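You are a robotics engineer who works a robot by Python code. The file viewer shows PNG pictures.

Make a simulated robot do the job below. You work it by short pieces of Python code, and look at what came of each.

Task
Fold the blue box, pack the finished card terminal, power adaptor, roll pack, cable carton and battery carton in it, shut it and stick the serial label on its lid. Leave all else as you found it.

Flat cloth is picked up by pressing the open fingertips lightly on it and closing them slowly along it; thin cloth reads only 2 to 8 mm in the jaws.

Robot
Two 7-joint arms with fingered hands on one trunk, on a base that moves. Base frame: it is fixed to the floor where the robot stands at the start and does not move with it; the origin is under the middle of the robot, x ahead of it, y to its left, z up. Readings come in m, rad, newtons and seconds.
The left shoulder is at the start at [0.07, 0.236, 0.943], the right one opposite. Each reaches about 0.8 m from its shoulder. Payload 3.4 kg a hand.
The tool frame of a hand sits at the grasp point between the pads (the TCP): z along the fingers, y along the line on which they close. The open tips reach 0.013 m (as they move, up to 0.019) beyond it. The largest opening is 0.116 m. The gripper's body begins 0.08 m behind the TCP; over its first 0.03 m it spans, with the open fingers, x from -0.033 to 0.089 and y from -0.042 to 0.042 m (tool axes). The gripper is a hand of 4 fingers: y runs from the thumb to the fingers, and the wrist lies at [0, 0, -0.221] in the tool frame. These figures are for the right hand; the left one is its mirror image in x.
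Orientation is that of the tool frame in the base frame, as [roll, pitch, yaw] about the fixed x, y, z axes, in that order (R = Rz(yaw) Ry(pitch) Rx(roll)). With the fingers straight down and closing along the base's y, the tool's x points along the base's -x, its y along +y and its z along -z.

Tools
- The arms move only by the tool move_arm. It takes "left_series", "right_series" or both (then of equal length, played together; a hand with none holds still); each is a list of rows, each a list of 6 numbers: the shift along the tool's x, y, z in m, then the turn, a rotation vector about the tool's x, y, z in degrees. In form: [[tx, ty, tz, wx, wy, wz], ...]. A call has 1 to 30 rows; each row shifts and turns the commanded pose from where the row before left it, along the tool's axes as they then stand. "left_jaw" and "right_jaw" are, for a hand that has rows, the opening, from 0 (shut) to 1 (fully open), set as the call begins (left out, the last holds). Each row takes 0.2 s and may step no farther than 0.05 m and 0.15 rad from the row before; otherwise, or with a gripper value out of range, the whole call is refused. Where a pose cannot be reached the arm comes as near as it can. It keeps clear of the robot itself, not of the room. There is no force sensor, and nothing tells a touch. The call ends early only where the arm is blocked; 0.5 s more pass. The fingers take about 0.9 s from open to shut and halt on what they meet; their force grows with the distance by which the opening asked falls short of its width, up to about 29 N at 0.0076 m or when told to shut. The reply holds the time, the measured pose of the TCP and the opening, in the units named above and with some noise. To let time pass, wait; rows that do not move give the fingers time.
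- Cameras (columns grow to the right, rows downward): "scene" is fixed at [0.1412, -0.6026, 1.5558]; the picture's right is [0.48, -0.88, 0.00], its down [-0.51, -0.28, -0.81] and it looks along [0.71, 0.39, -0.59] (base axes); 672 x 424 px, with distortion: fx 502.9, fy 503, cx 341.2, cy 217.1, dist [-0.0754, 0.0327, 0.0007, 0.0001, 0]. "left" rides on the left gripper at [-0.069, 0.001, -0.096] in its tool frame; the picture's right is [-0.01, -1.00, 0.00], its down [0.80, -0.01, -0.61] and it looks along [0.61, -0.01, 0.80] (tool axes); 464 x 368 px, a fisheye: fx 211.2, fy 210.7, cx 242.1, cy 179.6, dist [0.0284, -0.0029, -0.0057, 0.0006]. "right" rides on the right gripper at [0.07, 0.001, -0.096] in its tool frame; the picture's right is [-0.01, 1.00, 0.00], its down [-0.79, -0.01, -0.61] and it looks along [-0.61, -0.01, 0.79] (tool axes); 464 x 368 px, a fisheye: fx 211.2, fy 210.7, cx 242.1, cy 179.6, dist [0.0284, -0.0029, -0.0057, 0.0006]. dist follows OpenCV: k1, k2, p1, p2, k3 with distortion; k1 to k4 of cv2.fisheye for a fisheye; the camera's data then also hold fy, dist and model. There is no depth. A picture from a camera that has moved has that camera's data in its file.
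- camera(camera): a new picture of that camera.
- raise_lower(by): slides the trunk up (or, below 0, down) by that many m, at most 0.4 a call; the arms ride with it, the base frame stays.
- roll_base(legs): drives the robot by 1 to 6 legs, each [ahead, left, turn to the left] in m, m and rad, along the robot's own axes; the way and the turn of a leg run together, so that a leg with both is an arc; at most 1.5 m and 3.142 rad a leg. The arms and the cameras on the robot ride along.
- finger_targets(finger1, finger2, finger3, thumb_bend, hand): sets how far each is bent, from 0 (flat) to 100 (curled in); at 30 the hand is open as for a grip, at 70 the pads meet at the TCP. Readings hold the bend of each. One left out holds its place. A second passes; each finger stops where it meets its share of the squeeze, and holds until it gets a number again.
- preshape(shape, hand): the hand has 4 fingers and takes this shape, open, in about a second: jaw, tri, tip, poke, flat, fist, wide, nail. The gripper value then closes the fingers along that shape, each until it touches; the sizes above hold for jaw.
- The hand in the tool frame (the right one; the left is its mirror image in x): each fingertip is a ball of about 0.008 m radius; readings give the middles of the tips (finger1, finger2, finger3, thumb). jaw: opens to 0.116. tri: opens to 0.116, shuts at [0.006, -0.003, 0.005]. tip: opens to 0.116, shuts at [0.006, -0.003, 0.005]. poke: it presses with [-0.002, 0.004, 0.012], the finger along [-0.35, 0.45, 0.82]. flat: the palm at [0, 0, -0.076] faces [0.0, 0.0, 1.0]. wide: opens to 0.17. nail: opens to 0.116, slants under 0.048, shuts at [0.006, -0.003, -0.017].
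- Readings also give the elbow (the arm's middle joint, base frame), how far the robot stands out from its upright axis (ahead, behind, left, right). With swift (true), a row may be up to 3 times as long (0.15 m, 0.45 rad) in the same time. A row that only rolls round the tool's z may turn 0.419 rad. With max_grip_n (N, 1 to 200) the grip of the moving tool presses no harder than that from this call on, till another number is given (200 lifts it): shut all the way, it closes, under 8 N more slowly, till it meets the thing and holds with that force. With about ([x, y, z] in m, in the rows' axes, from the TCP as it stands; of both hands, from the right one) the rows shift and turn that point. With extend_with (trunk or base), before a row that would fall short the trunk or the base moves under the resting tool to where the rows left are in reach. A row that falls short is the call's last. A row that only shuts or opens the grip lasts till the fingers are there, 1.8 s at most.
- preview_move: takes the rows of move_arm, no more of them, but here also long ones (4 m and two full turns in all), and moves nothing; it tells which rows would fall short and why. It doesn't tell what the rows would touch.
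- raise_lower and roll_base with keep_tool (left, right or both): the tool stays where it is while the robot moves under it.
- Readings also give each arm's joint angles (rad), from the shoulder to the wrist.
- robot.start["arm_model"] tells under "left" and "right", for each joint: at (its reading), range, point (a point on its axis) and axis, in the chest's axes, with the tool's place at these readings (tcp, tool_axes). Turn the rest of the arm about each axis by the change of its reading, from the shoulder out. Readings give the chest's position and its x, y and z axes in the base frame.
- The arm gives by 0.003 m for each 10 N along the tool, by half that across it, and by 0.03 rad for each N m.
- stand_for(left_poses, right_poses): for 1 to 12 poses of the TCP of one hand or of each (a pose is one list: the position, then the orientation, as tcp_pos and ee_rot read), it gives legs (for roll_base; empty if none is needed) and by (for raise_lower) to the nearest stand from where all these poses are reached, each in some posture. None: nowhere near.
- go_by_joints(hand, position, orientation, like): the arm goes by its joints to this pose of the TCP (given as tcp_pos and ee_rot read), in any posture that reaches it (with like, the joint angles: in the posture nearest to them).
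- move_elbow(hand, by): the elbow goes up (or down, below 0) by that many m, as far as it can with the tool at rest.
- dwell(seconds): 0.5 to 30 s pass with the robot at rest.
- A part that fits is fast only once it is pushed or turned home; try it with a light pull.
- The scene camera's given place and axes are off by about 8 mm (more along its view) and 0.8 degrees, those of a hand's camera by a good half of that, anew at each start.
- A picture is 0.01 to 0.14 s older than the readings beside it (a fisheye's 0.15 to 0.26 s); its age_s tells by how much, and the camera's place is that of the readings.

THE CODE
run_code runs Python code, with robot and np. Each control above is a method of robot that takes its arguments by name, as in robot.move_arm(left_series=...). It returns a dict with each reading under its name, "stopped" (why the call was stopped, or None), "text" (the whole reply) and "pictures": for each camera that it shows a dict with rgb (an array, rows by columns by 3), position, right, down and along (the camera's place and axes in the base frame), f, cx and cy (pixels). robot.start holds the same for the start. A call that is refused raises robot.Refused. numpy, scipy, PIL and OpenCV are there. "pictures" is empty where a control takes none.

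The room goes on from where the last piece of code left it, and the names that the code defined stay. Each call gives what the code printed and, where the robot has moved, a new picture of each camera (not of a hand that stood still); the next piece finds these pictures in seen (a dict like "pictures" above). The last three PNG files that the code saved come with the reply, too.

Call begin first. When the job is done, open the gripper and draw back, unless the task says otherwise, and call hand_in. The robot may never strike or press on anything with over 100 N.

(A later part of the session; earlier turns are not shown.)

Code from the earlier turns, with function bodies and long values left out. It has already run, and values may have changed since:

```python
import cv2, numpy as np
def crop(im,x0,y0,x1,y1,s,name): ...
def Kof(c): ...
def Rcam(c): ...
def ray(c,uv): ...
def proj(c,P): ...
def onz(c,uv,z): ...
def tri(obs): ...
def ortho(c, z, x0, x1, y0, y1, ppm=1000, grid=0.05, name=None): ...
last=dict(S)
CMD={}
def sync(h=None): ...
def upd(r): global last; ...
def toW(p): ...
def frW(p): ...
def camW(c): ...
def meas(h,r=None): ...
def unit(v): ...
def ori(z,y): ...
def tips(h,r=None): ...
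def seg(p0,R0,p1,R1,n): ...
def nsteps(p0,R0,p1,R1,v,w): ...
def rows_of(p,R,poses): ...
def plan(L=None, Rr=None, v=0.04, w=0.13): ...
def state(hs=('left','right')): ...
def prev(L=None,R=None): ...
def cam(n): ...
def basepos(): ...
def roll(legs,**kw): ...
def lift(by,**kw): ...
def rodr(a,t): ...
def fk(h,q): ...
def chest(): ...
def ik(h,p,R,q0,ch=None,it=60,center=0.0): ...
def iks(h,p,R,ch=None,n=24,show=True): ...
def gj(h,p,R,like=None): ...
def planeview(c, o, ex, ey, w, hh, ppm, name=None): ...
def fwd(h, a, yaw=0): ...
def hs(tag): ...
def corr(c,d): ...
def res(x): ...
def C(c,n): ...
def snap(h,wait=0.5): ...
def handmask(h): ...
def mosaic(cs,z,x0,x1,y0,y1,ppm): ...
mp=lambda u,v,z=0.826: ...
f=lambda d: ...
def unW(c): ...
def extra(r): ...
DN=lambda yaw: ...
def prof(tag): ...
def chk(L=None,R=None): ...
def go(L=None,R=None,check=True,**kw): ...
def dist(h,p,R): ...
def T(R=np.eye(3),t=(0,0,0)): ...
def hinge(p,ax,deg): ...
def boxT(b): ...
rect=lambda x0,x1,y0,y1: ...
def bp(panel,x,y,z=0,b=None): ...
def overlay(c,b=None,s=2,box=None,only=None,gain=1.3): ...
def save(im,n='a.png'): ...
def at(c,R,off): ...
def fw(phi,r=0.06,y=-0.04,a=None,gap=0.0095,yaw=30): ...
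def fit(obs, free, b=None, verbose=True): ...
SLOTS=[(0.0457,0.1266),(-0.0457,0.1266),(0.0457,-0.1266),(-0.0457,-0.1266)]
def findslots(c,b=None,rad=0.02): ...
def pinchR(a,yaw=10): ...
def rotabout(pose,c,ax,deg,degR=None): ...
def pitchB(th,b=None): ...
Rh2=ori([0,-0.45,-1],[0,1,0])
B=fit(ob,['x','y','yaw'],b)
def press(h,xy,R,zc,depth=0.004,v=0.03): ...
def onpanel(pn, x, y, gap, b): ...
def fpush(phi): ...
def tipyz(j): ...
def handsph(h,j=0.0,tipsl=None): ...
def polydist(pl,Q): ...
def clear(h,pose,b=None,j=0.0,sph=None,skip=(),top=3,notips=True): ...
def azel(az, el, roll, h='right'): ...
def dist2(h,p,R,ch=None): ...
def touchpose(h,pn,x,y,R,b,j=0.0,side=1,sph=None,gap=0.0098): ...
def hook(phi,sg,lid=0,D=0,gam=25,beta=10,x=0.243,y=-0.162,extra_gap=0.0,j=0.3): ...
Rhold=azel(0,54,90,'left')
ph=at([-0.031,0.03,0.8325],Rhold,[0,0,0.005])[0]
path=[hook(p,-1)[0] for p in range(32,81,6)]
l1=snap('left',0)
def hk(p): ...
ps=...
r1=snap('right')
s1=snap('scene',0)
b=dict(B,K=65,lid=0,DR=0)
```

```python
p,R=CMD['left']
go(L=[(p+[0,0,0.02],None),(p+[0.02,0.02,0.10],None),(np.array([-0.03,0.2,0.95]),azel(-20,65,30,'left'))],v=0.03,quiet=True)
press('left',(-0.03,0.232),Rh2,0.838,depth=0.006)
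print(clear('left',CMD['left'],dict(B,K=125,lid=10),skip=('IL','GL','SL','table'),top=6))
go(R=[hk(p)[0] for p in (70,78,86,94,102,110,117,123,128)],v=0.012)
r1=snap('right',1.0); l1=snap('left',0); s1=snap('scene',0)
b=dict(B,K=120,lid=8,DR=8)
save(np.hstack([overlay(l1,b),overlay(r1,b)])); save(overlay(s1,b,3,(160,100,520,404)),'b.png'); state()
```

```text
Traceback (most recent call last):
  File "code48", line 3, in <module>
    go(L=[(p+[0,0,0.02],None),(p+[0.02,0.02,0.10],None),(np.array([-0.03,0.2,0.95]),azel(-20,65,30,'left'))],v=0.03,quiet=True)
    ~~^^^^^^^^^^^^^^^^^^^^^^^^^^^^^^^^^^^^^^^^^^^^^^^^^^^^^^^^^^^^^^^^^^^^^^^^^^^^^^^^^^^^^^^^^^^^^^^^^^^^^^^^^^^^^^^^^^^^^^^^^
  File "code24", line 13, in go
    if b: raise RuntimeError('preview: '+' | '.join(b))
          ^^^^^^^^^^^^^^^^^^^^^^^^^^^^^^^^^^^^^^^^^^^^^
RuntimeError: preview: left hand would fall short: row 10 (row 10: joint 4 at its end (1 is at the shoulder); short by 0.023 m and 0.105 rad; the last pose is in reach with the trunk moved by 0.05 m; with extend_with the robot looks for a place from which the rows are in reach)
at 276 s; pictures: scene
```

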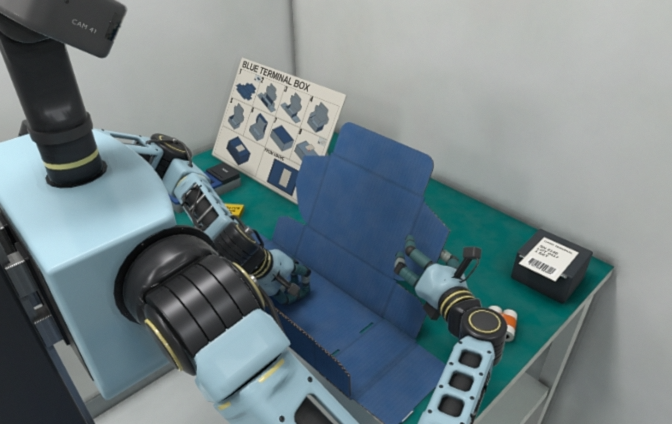

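```python
def pathclear(h,wps,b=None,j=0.0,skip=(),sph=None,n=3):
    P=plan(wps if h=='left' else None,wps if h=='right' else None,0.01,0.08)[h]; best={}
    Sp=handsph(h,j) if sph is None else sph
    for i,ps in enumerate(P):
        for d,k,kind in clear(h,ps,b,sph=Sp,skip=skip,top=4):
            if k not in best or d<best[k][0]: best[k]=(d,k,kind,round(i/len(P),2))
    return sorted(best.values())[:n]
B.update(K=64,lid=-1)
p,R=CMD['left']
wp=[(p+[0,0,0.025],None),(np.array([-0.045,0.07,0.875]),azel(0,80,60,'left')),(np.array([-0.04,0.2,0.875]),Rh2)]
print(pathclear('left',wp))
go(L=wp,v=0.03,quiet=True)
press('left',(-0.03,0.232),Rh2,0.838,depth=0.006)
print(clear('left',CMD['left'],dict(B,K=125,lid=10),skip=('IL','GL','SL','table'),top=6))
go(R=[hk(p)[0] for p in (70,78,86,94,102,110,117,123,128)],v=0.012)
r1=snap('right',1.0); l1=snap('left',0); s1=snap('scene',0)
b=dict(B,K=120,lid=8,DR=8)
save(np.hstack([overlay(l1,b),overlay(r1,b)])); save(overlay(s1,b,3,(160,100,520,404)),'b.png'); state()
```

```text
[(-0.8, 'base', 'tip', 0.0), (3.1, 'table', 'tip', 0.0), (5.1, 'F', 'palm', 0.0)]
left p [-0.0306  0.2323  0.8378] err mm [-0.6  0.3  5.8] deg [-0.  -0.2 -0. ] gap 0.0 q [ 0.5   1.25 -0.86  2.01  1.53 -1.14  2.13] elb [-0.28  0.49  1.1 ]
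[(0.4, 'IL', 'dist'), (3.4, 'KL', 'prox'), (4.3, 'table', 'dist'), (17.9, 'GL', 'dist'), (22.1, 'SL', 'dist'), (37.5, 'battery', 'prox')]
right p [-0.0738 -0.184   0.9407] err mm [-0.9 -1.6  1.5] deg [-0.2 -0.3  0.1] gap 0.0347 q [-0.51  0.92  0.2   2.09  2.15 -1.15 -0.58] elb [-0.4  -0.46  1.04]
left p [-0.0306  0.2322  0.8378] err mm [-0.6  0.2  5.8] deg [-0.  -0.2 -0. ] gap 0.0 q [ 0.5   1.25 -0.86  2.    1.53 -1.14  2.13] elb [-0.28  0.49  1.1 ]
right p [-0.0739 -0.1841  0.9407] err mm [-0.9 -1.7  1.5] deg [-0.2 -0.3  0.1] gap 0.0347 q [-0.51  0.92  0.2   2.09  2.15 -1.16 -0.58] elb [-0.4  -0.46  1.04]
at 287 s; pictures: scene, right, left, a.png, b.png
```

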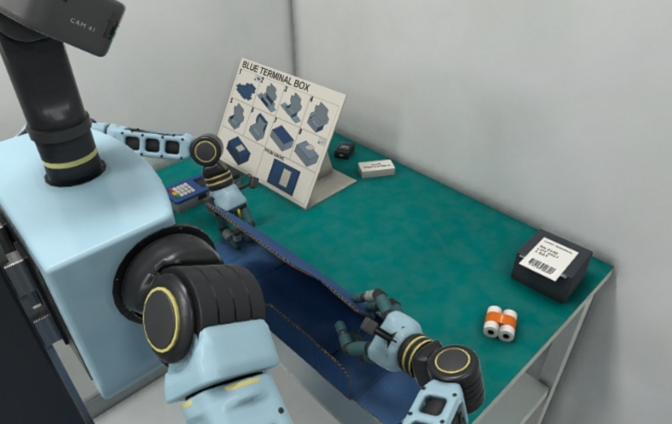

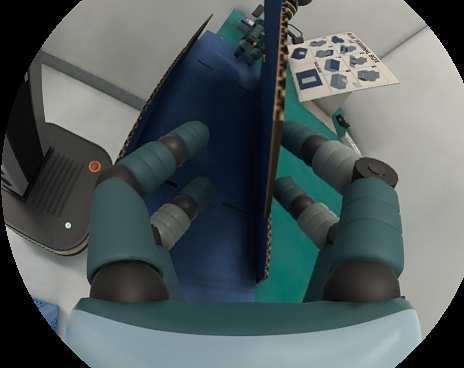

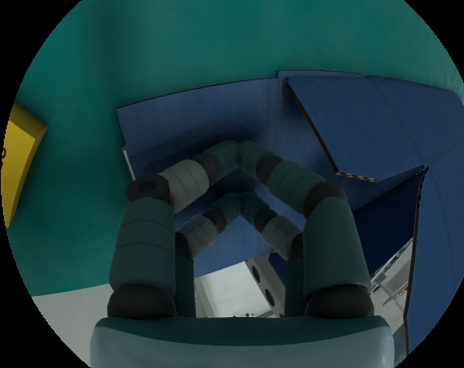

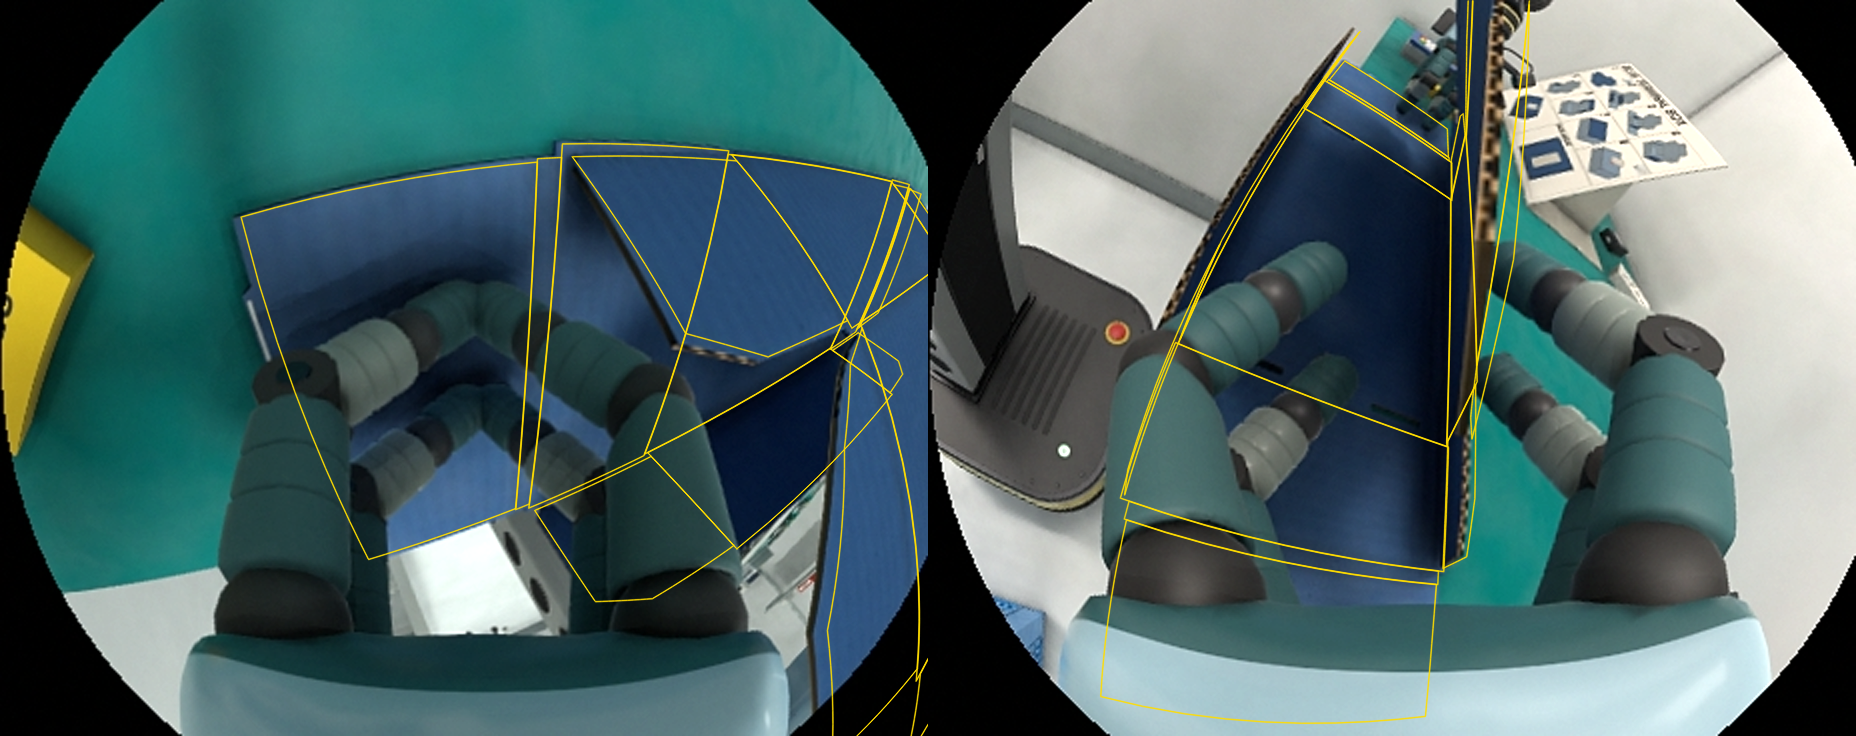

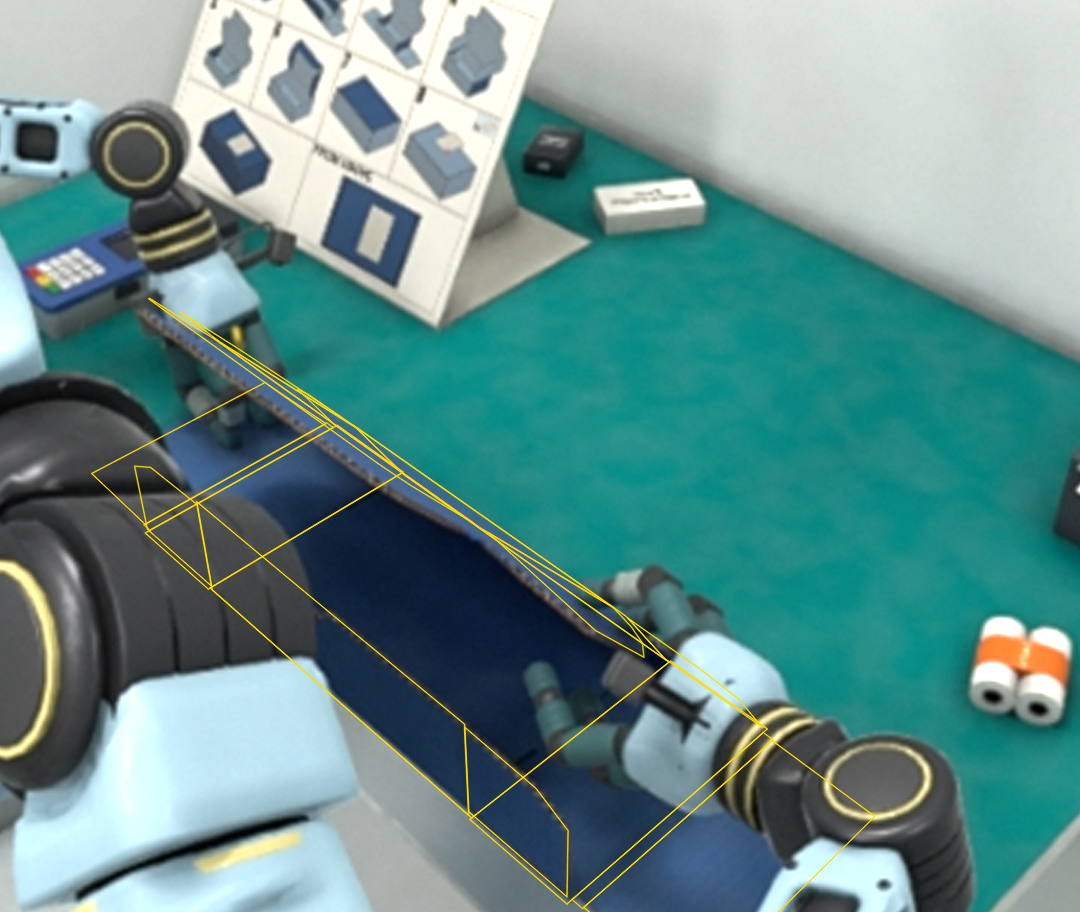

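```python
go(R=[hk(p)[0] for p in (120,112,104,96,88,82)],v=0.015)
r1=snap('right',1.0); l1=snap('left',0); s1=snap('scene',0)
b=dict(B,K=88,lid=0,DR=0)
save(np.hstack([overlay(l1,b),overlay(r1,b)])); save(overlay(s1,b,3,(160,80,520,384)),'b.png'); state()
```

```text
right p [ 0.0422 -0.1691  0.9825] err mm [-1.8 -0.9  1.1] deg [-0.1 -0.3  0. ] gap 0.0346 q [-0.14  0.8  -0.11  1.84  2.47 -0.9   0.08] elb [-0.34 -0.43  0.99]
left p [-0.0305  0.2321  0.8378] err mm [-0.5  0.1  5.8] deg [-0.  -0.2 -0. ] gap 0.0 q [ 0.5   1.25 -0.86  2.01  1.53 -1.14  2.13] elb [-0.28  0.49  1.1 ]
right p [ 0.0425 -0.1692  0.9823] err mm [-1.5 -1.   0.9] deg [-0.2 -0.4  0. ] gap 0.0346 q [-0.14  0.8  -0.11  1.84  2.47 -0.9   0.08] elb [-0.34 -0.43  0.99]
at 291 s; pictures: scene, right, a.png, b.png
```

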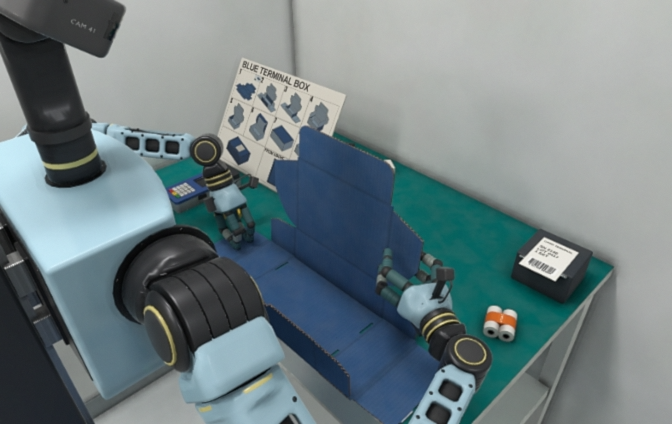

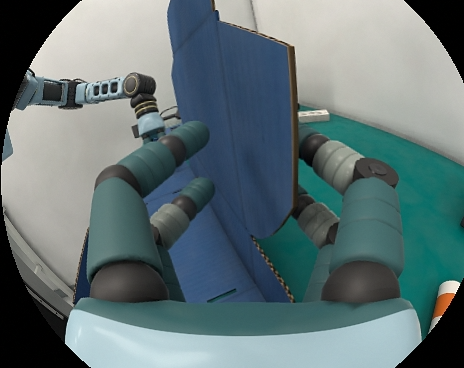

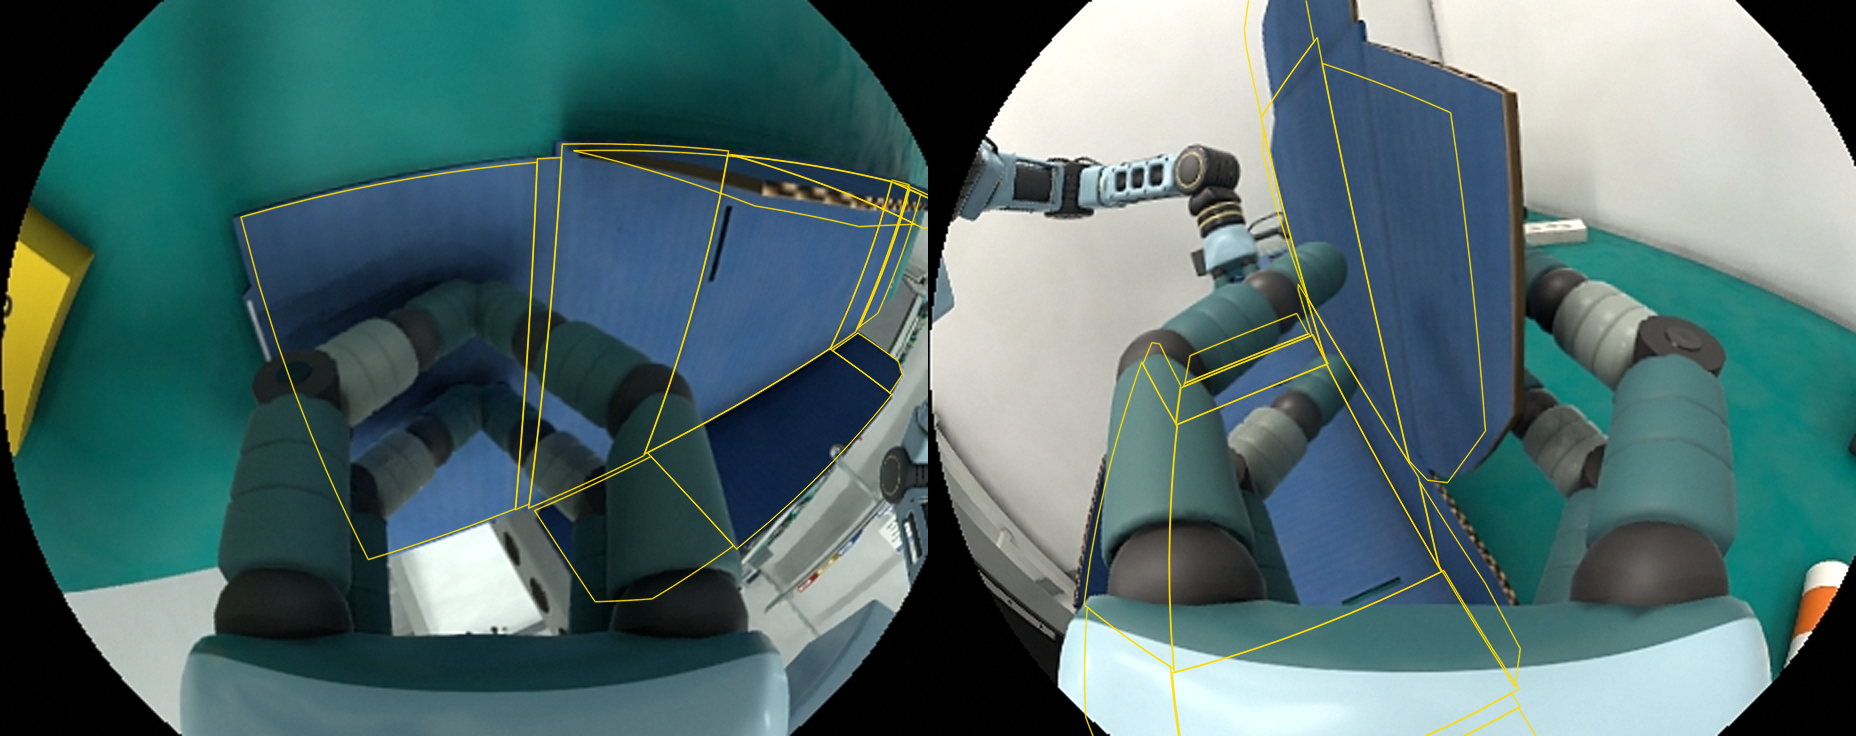

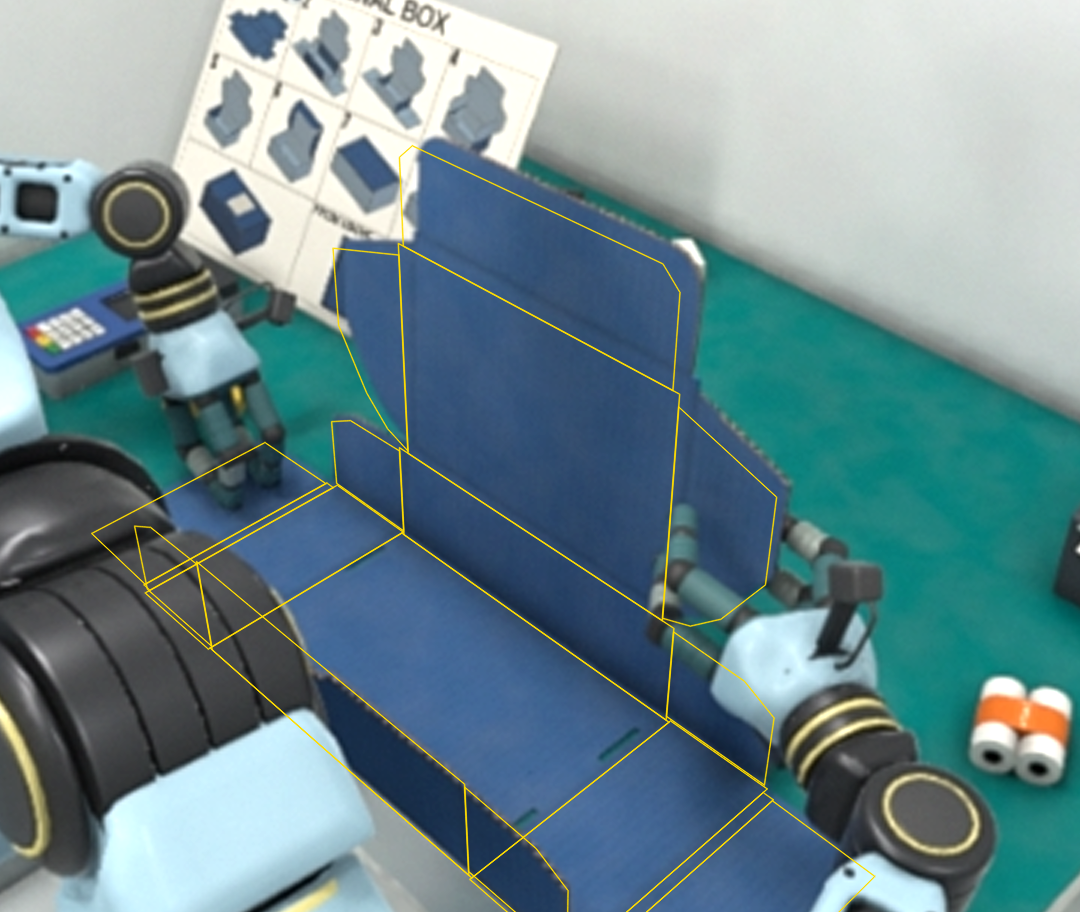

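```python
go(R=[hk(p)[0] for p in (90,100,110,118,125,131)],v=0.012,quiet=True)
upd(robot.dwell(seconds=1.0))
go(R=[hk(p)[0] for p in (122,113,104,95,88,82)],v=0.015,quiet=True)
p,R=CMD['right']
go(R=(p+[0,-0.06,0],None),v=0.015)
r1=snap('right',1.0); l1=snap('left',0); s1=snap('scene',0)
b=dict(B,K=88,lid=-1,DR=0)
save(np.hstack([overlay(l1,b),overlay(r1,b)])); save(overlay(s1,b,3,(160,80,520,384)),'b.png'); state()
```

```text
right p [ 0.0425 -0.2283  0.9814] err mm [-1.6 -0.1  0. ] deg [-0.3 -0.1  0.1] gap 0.0356 q [-0.18  0.79  0.05  1.72  2.47 -1.09  0.11] elb [-0.35 -0.43  1.  ]
left p [-0.0305  0.232   0.8378] err mm [-0.5 -0.   5.8] deg [-0.  -0.2  0.1] gap 0.0 q [ 0.5   1.25 -0.86  2.    1.53 -1.14  2.13] elb [-0.28  0.49  1.1 ]
right p [ 0.0425 -0.2281  0.9813] err mm [-1.5  0.1 -0.1] deg [-0.3 -0.1  0.1] gap 0.0356 q [-0.18  0.79  0.05  1.72  2.46 -1.09  0.11] elb [-0.35 -0.43  0.99]
at 300 s; pictures: scene, right, a.png, b.png
```

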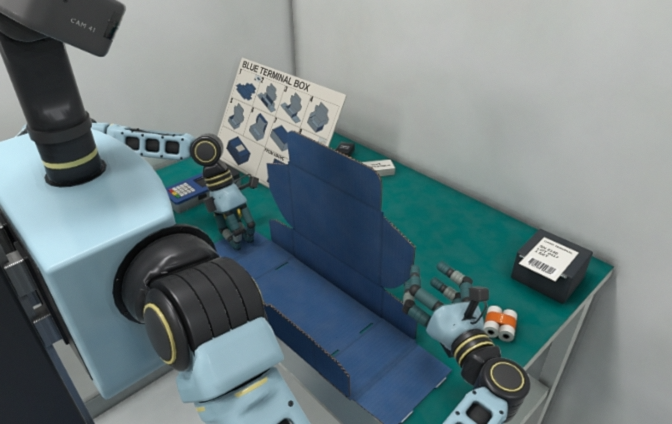

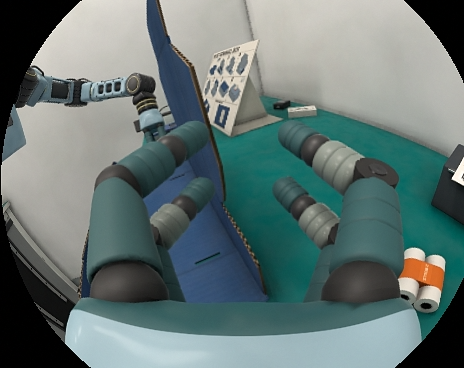

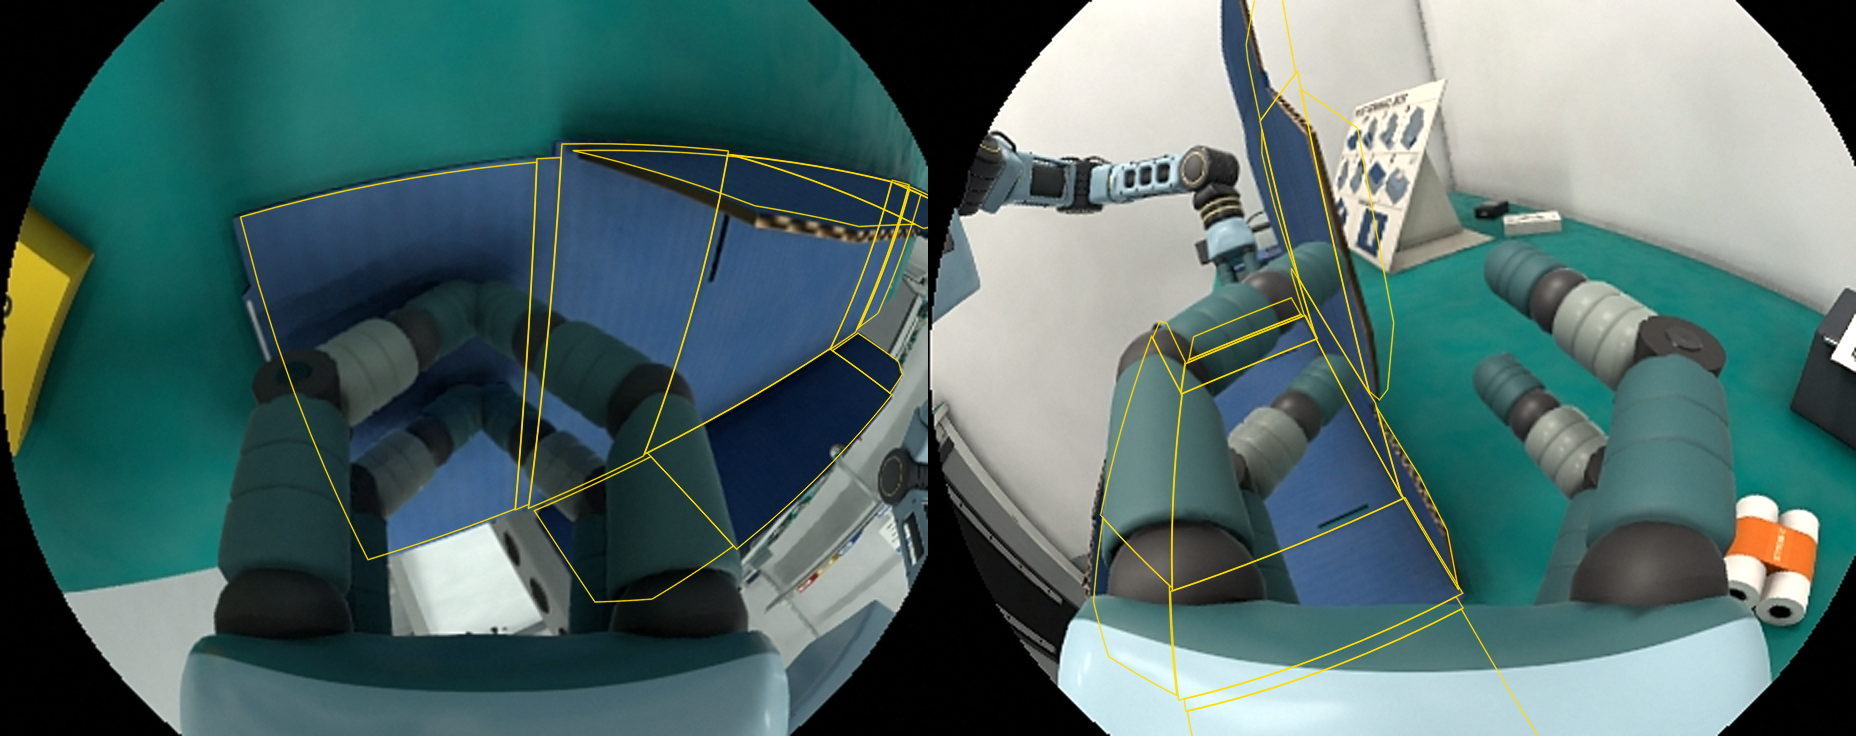

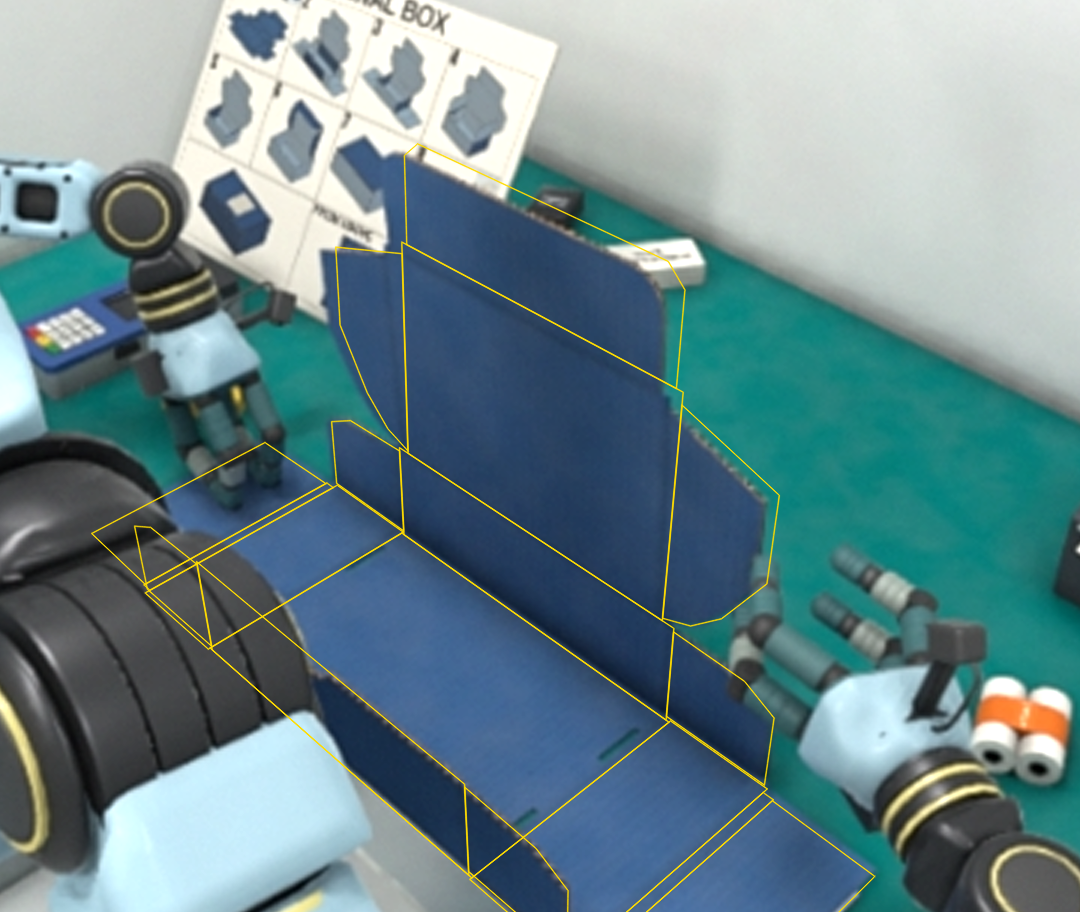

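```python
B.update(K=89.5,lid=1,DR=1,DL=0)
def ear(name,ang,az,el=32,rad=0.062,hgt=0.05,extra_gap=0.0,b=None):
    h='right' if name[1]=='R' else 'left'; s=-1 if h=='right' else 1; sx=-1 if name[0]=='F' else 1
    b=dict(b or B); b[name]=ang; R=azel(-s*az+b['yaw'],el,0,h)
    c=onpanel(name,sx*(0.0855+hgt),s*(0.1305+rad),0.0105+extra_gap,b)
    return at(c,R,[-s*0.019,0,0.005]),b
for nm,azf in (('KR',lambda a:np.interp(a,[0,60,120],[110,100,80])),('FR',lambda a:np.interp(a,[0,60,120],[40,70,100]))):
    for a in (-12,0,20,45,70,90,105,118):
        ps,b=ear(nm,a,azf(a)); 
        if a<0: b[nm]=0
        q,e,m,pts=ik('right',*ps,last['right_joint angles'],center=0.3)
        print(nm,a,ps[0].round(3),round(dist('right',*ps),3),clear('right',ps,b,skip=(nm,),top=4),q.round(2),round(e,3),pts[3].round(2))
```

```text
KR -12 [ 0.066 -0.214  0.859] 0.546 [(-2.7, 'KR', 'dist'), (12.3, 'table', 'tip'), (18.1, 'roll', 'prox'), (19.4, 'SR', 'tip')] [ 0.86  0.67 -0.9   0.88  2.   -1.7  -0.33] 0.0 [-0.16 -0.39  1.05]
KR 0 [ 0.053 -0.218  0.859] 0.537 [(-8.0, 'KR', 'dist'), (11.2, 'SR', 'tip'), (12.4, 'table', 'tip'), (13.3, 'GR', 'tip')] [ 0.81  0.72 -0.89  0.98  2.02 -1.68 -0.31] 0.0 [-0.17 -0.4   1.05]
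KR 20 [ 0.031 -0.218  0.859] 0.509 [(-6.4, 'KR', 'dist'), (8.7, 'GR', 'tip'), (8.7, 'SR', 'tip'), (9.8, 'IR', 'tip')] [ 0.65  0.83 -0.77  1.19  2.02 -1.6  -0.22] 0.0 [-0.21 -0.42  1.04]
KR 45 [ 0.004 -0.209  0.859] 0.474 [(1.3, 'KR', 'dist'), (9.0, 'SR', 'tip'), (11.1, 'GR', 'tip'), (12.9, 'table', 'tip')] [ 0.43  0.89 -0.59  1.43  1.99 -1.5  -0.11] 0.0 [-0.25 -0.44  1.03]
KR 70 [-0.016 -0.189  0.86 ] 0.437 [(8.0, 'KR', 'dist'), (9.1, 'SR', 'tip'), (13.0, 'table', 'tip'), (20.4, 'GR', 'dist')] [ 0.2   0.9  -0.41  1.63  1.92 -1.39  0.02] 0.0 [-0.28 -0.44  1.02]
KR 90 [-0.025 -0.169  0.86 ] 0.406 [(9.2, 'SR', 'tip'), (12.5, 'KR', 'dist'), (13.1, 'table', 'tip'), (24.7, 'base', 'tip')] [ 0.03  0.88 -0.29  1.79  1.84 -1.27  0.15] 0.0 [-0.31 -0.44  1.01]
KR 105 [-0.027 -0.152  0.86 ] 0.386 [(9.1, 'KR', 'dist'), (9.2, 'SR', 'tip'), (12.4, 'base', 'tip'), (13.1, 'table', 'tip')] [-0.05  0.86 -0.25  1.88  1.77 -1.17  0.24] 0.0 [-0.33 -0.44  1.  ]
KR 118 [-0.026 -0.138  0.86 ] 0.373 [(6.0, 'KR', 'dist'), (9.2, 'base', 'tip'), (9.2, 'SR', 'tip'), (13.1, 'table', 'tip')] [-0.09  0.86 -0.26  1.95  1.71 -1.07  0.33] 0.0 [-0.33 -0.44  1.  ]
FR -12 [-0.167 -0.215  0.859] 0.238 [(10.7, 'FR', 'dist'), (27.6, 'SR', 'tip'), (31.4, 'GR', 'tip'), (34.0, 'IR', 'tip')] [-1.09 -0.16  0.5   2.5   1.37 -1.15  0.13] 0.0 [-0.58 -0.21  1.04]
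FR 0 [-0.154 -0.218  0.859] 0.242 [(-1.3, 'FR', 'dist'), (17.2, 'SR', 'tip'), (20.3, 'GR', 'tip'), (22.5, 'IR', 'tip')] [-1.04 -0.13  0.49  2.48  1.35 -1.14  0.18] 0.0 [-0.57 -0.22  1.03]
FR 20 [-0.13  -0.219  0.859] 0.267 [(2.3, 'FR', 'dist'), (8.4, 'GR', 'tip'), (8.4, 'SR', 'tip'), (10.1, 'IR', 'tip')] [-0.86  0.05  0.51  2.39  1.38 -1.27  0.24] 0.0 [-0.54 -0.27  0.99]
FR 45 [-0.103 -0.21   0.858] 0.301 [(6.7, 'FR', 'dist'), (8.0, 'SR', 'tip'), (10.3, 'GR', 'tip'), (11.9, 'table', 'tip')] [-0.69  0.34  0.41  2.25  1.47 -1.3   0.27] 0.0 [-0.49 -0.34  0.98]
FR 70 [-0.082 -0.19   0.858] 0.334 [(7.7, 'SR', 'tip'), (10.9, 'FR', 'dist'), (11.6, 'table', 'tip'), (18.3, 'GR', 'dist')] [-0.54  0.7   0.2   2.11  1.66 -1.2   0.25] 0.0 [-0.43 -0.42  1.  ]
FR 90 [-0.073 -0.17   0.858] 0.358 [(7.5, 'SR', 'tip'), (10.8, 'FR', 'dist'), (11.4, 'table', 'tip'), (23.2, 'base', 'tip')] [-0.32  0.89 -0.06  2.01  1.79 -1.16  0.19] 0.0 [-0.37 -0.45  1.02]
FR 105 [-0.071 -0.153  0.858] 0.373 [(7.5, 'SR', 'tip'), (8.2, 'FR', 'dist'), (11.3, 'base', 'tip'), (11.4, 'table', 'tip')] [-0.13  0.92 -0.24  1.95  1.83 -1.21  0.14] 0.0 [-0.34 -0.45  1.02]
FR 118 [-0.072 -0.139  0.858] 0.384 [(5.8, 'FR', 'dist'), (7.6, 'base', 'tip'), (7.6, 'SR', 'tip'), (11.5, 'table', 'tip')] [ 0.03  0.92 -0.39  1.89  1.85 -1.26  0.11] 0.0 [-0.31 -0.45  1.02]
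at 300 s; pictures: none, as the robot has not moved
```

```python
def pj(h,j):
    k='L' if h=='left' else 'R'
    go(**{k:(None,None),('lj' if h=='left' else 'rj'):j},quiet=True,check=False)
pj('right',0.0)
azK=lambda a:float(np.interp(a,[0,60,120],[102,98,80])); azF=lambda a:float(np.interp(a,[0,60,120],[68,80,100]))
s0=ear('KR',-22,azK(0))[0]
wp=[(np.array([0.07,-0.245,0.96]),None),(s0[0]+[0,-0.01,0.06],s0[1]),s0]
print(pathclear('right',wp,n=4))
go(R=wp,v=0.025)
go(R=[ear('KR',a,azK(a))[0] for a in (-10,5,20,35,50,65,80,95,107,117)],v=0.008)
r1=snap('right',1.0); l1=snap('left',0)
go(R=[ear('KR',a,azK(a))[0] for a in (100,80,60)],v=0.012)
r2=snap('right'); l2=snap('left',0); s1=snap('scene',0)
ON=['base','K','KR','KL','F','FR','FL']
save(np.vstack([np.hstack([overlay(l1,dict(B,KR=117),only=ON),overlay(r1,dict(B,KR=117),only=ON)]),np.hstack([overlay(s1,dict(B,KR=85),4,(230,230,462,414),only=ON),overlay(r2,dict(B,KR=85),only=ON)])]))
```

```text
[(-0.2, 'KR', 'dist', 0.96), (12.2, 'table', 'tip', 0.96), (15.6, 'DR', 'tip', 0.0), (17.3, 'roll', 'prox', 0.96)]
right p [ 0.0746 -0.2072  0.8593] err mm [0.8 2.2 0.6] deg [-0.2 -0.3  0.1] gap 0.0 q [ 0.67  0.66 -0.58  1.04  1.83 -1.65 -0.17] elb [-0.18 -0.39  1.02]
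right p [-0.0262 -0.1401  0.8592] err mm [-0.2 -0.8 -0.4] deg [-0.1  0.   0.3] gap 0.0 q [-0.01  1.01 -0.41  1.96  1.86 -0.93  0.29] elb [-0.32 -0.46  1.04]
right p [-0.0088 -0.1979  0.8604] err mm [0.1 0.1 0.9] deg [ 0.1 -0.3 -0.1] gap 0.0 q [ 0.26  0.92 -0.46  1.59  1.96 -1.4  -0.02] elb [-0.27 -0.45  1.02]
at 315 s; pictures: scene, right, a.png
```

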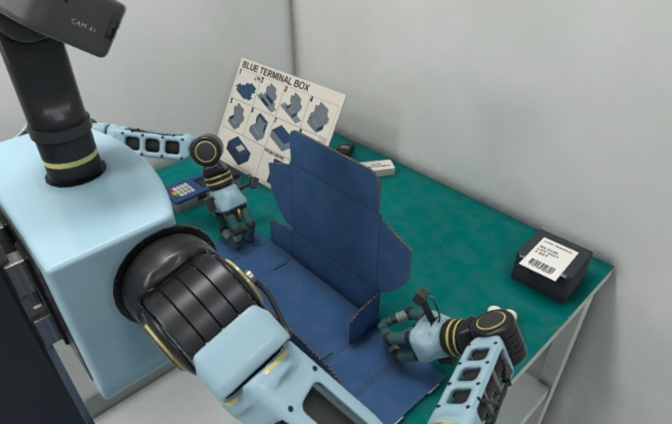

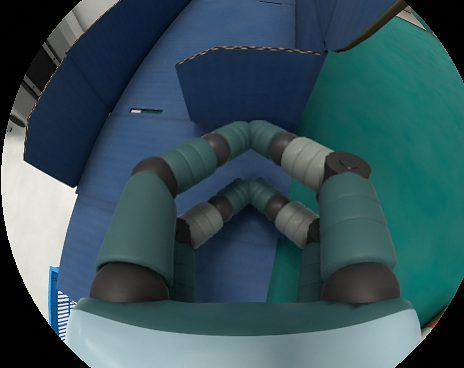

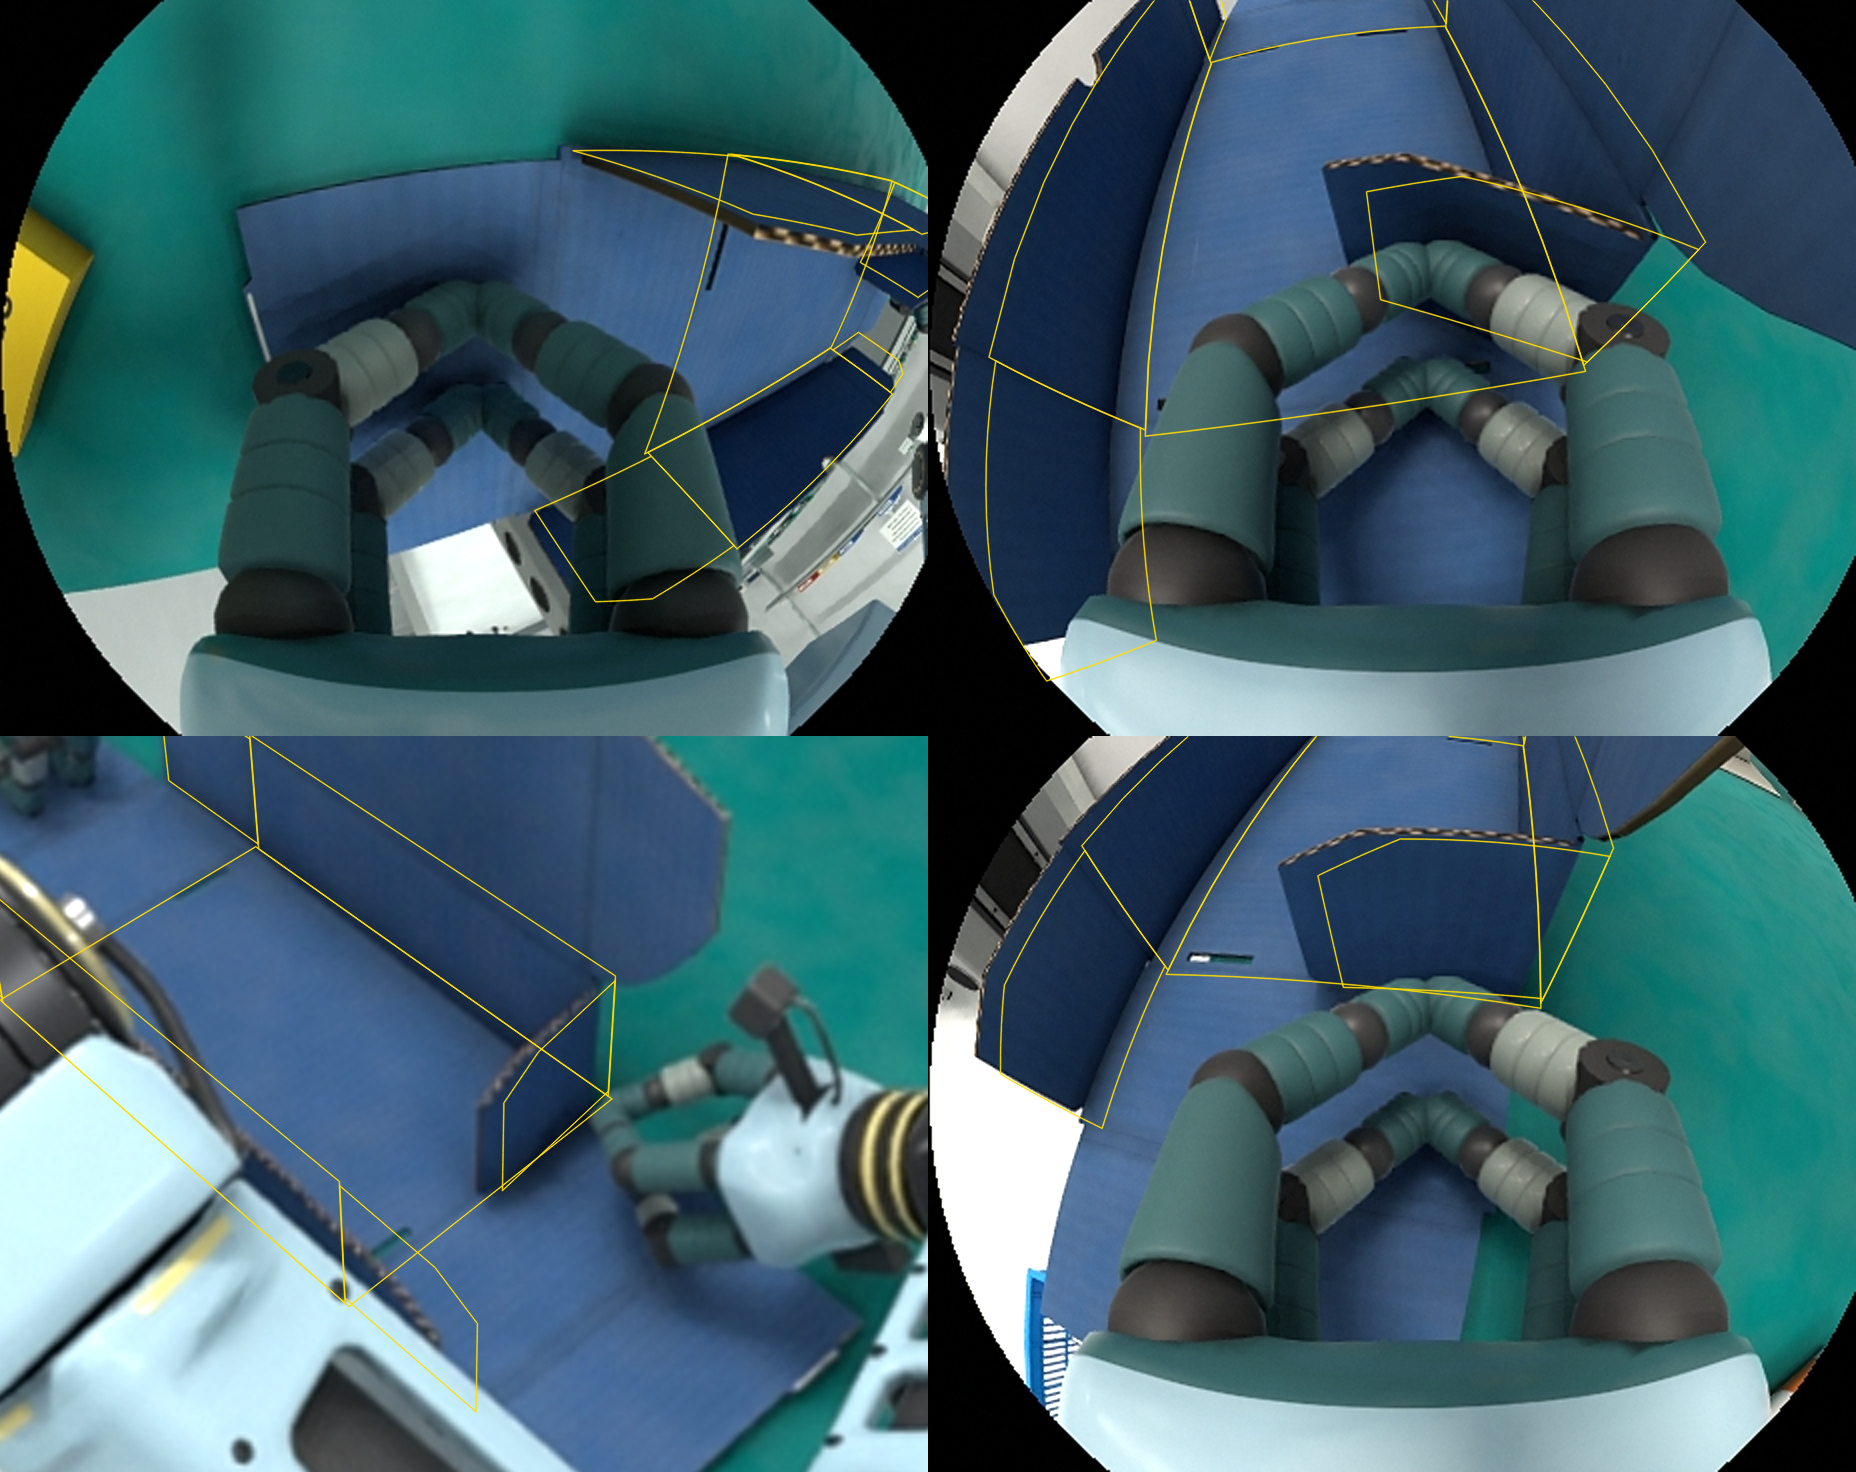

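```python
def pk(c,u,v,pn,xy,ox=0,oy=0,s=2,x0=0,y0=0): return (c,((u-ox+.5)/s-.5+x0,(v-oy+.5)/s-.5+y0),pn,xy)
ob=[pk(r2,1360,831,'KR',(.160,-.187),928,736),pk(r2,1281,865,'KR',(.147,-.211),928,736),pk(r2,1582,843,'KR',(.162,-.1305),928,736),pk(r2,978,1055,'FR',(-.147,-.211),928,736),pk(r2,1220,958,'base',SLOTS[3],928,736),pk(r2,1470,741,'base',SLOTS[0],928,736),
    pk(s1,392,1243,'base',SLOTS[3],0,736,4,230,230),pk(s1,205,880,'base',SLOTS[0],0,736,4,230,230),pk(s1,477,1107,'KR',(.147,-.211),0,736,4,230,230),pk(s1,726,818,'DR',(.301,-.193),0,736,4,230,230),pk(s1,716,930,'DR',(.239,-.193),0,736,4,230,230),pk(s1,860,1323,'IR',(.08,-.298),0,736,4,230,230)]
B['KR']=88
B=fit(ob,['x','y','yaw','K','KR','F','lid'])
save(np.hstack([overlay(l2),overlay(r2)]))
```

```text
{'x': -0.0602, 'y': -0.0116, 'yaw': -0.3935, 'K': 88.2423, 'KR': 84.7, 'F': 84.1174, 'lid': 0.8016} res [ 1.7 -0.4  2.3  0.7 -3.2  2.5  0.1 -0.8  1.4 -0.3 -0.6 -0.5 -2.9  3.  -1.3  1.9  1.7  0.7  0.4 -0.1 -0.2  1.   0.7  0.7]
at 315 s; pictures: a.png
```

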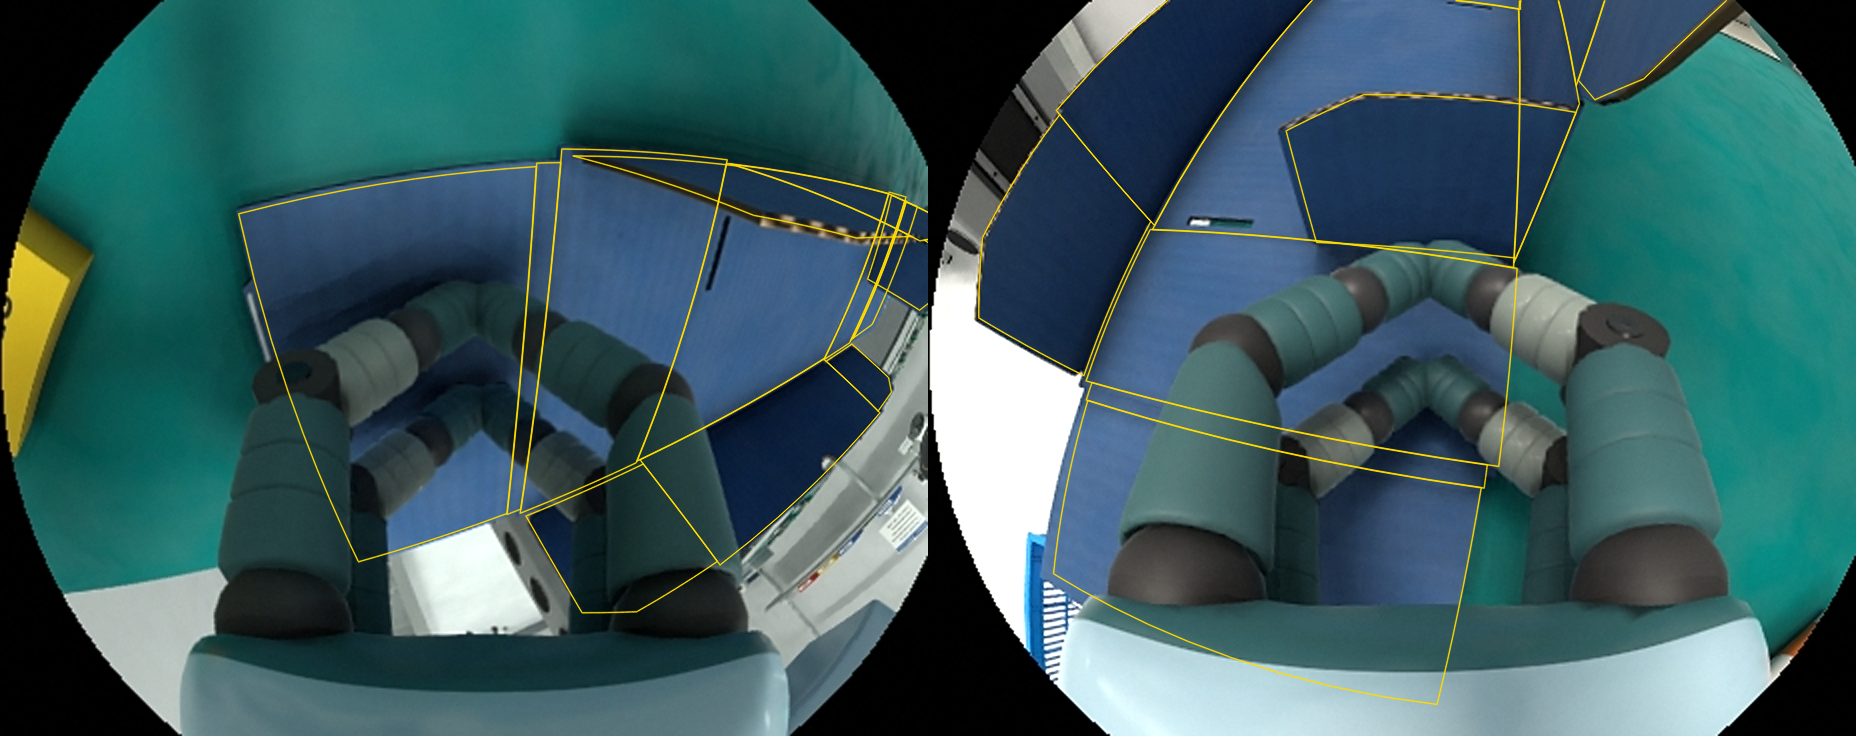

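```python
p,R=CMD['right']
s0=ear('FR',-20,azF(0))[0]
wp=[(np.array([-0.04,-0.262,0.868]),azel(90,32,0)),(np.array([s0[0][0]-0.005,-0.262,0.865]),azel(75,32,0)),s0]
print(pathclear('right',wp,n=4))
go(R=wp,v=0.025)
go(R=[ear('FR',a,azF(a))[0] for a in (-10,5,20,35,50,65,80,95,108,119)],v=0.008)
r1=snap('right',1.0); l1=snap('left',0)
go(R=[ear('FR',a,azF(a))[0] for a in (100,80,65)],v=0.012)
go(R=(np.array([-0.06,-0.215,0.88]),azel(90,40,0)),v=0.02)
r2=snap('right'); l2=snap('left',0); s1=snap('scene',0)
ON=['base','K','KR','KL','F','FR','FL']
save(np.vstack([np.hstack([overlay(l1,dict(B,FR=117),only=ON),overlay(r1,dict(B,FR=117),only=ON)]),np.hstack([overlay(s1,dict(B,FR=85),4,(230,230,462,414),only=ON),overlay(r2,dict(B,FR=85),only=ON)])]))
```

```text
[(3.5, 'FR', 'dist', 0.97), (10.1, 'SR', 'tip', 0.0), (11.5, 'GR', 'tip', 0.03), (12.5, 'IR', 'tip', 0.07)]
right p [-0.1891 -0.2105  0.8547] err mm [-0.6 -1.3 -0.9] deg [-0.2 -0.2 -0.2] gap 0.0 q [-1.05  0.31  0.52  2.37  1.62 -1.25  0.02] elb [-0.55 -0.33  1.04]
right p [-0.0901 -0.1363  0.8643] err mm [ 0.1 -1.1 -0.6] deg [ 0.1  0.  -0.1] gap 0.0 q [-0.18  0.63 -0.06  2.    1.61 -1.52  0.2 ] elb [-0.35 -0.4   0.96]
right p [-0.1027 -0.1922  0.8654] err mm [-0.  -0.4  1.3] deg [-0.3 -0.2 -0.4] gap 0.0 q [-0.55  0.6   0.27  2.15  1.62 -1.37  0.21] elb [-0.44 -0.4   0.98]
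right p [-0.0603 -0.2148  0.88  ] err mm [-0.3  0.2  0. ] deg [-0.2 -0.2 -0.1] gap 0.0 q [-0.23  0.77  0.13  2.01  1.64 -1.52  0.27] elb [-0.36 -0.43  0.99]
at 329 s; pictures: scene, right, a.png
```

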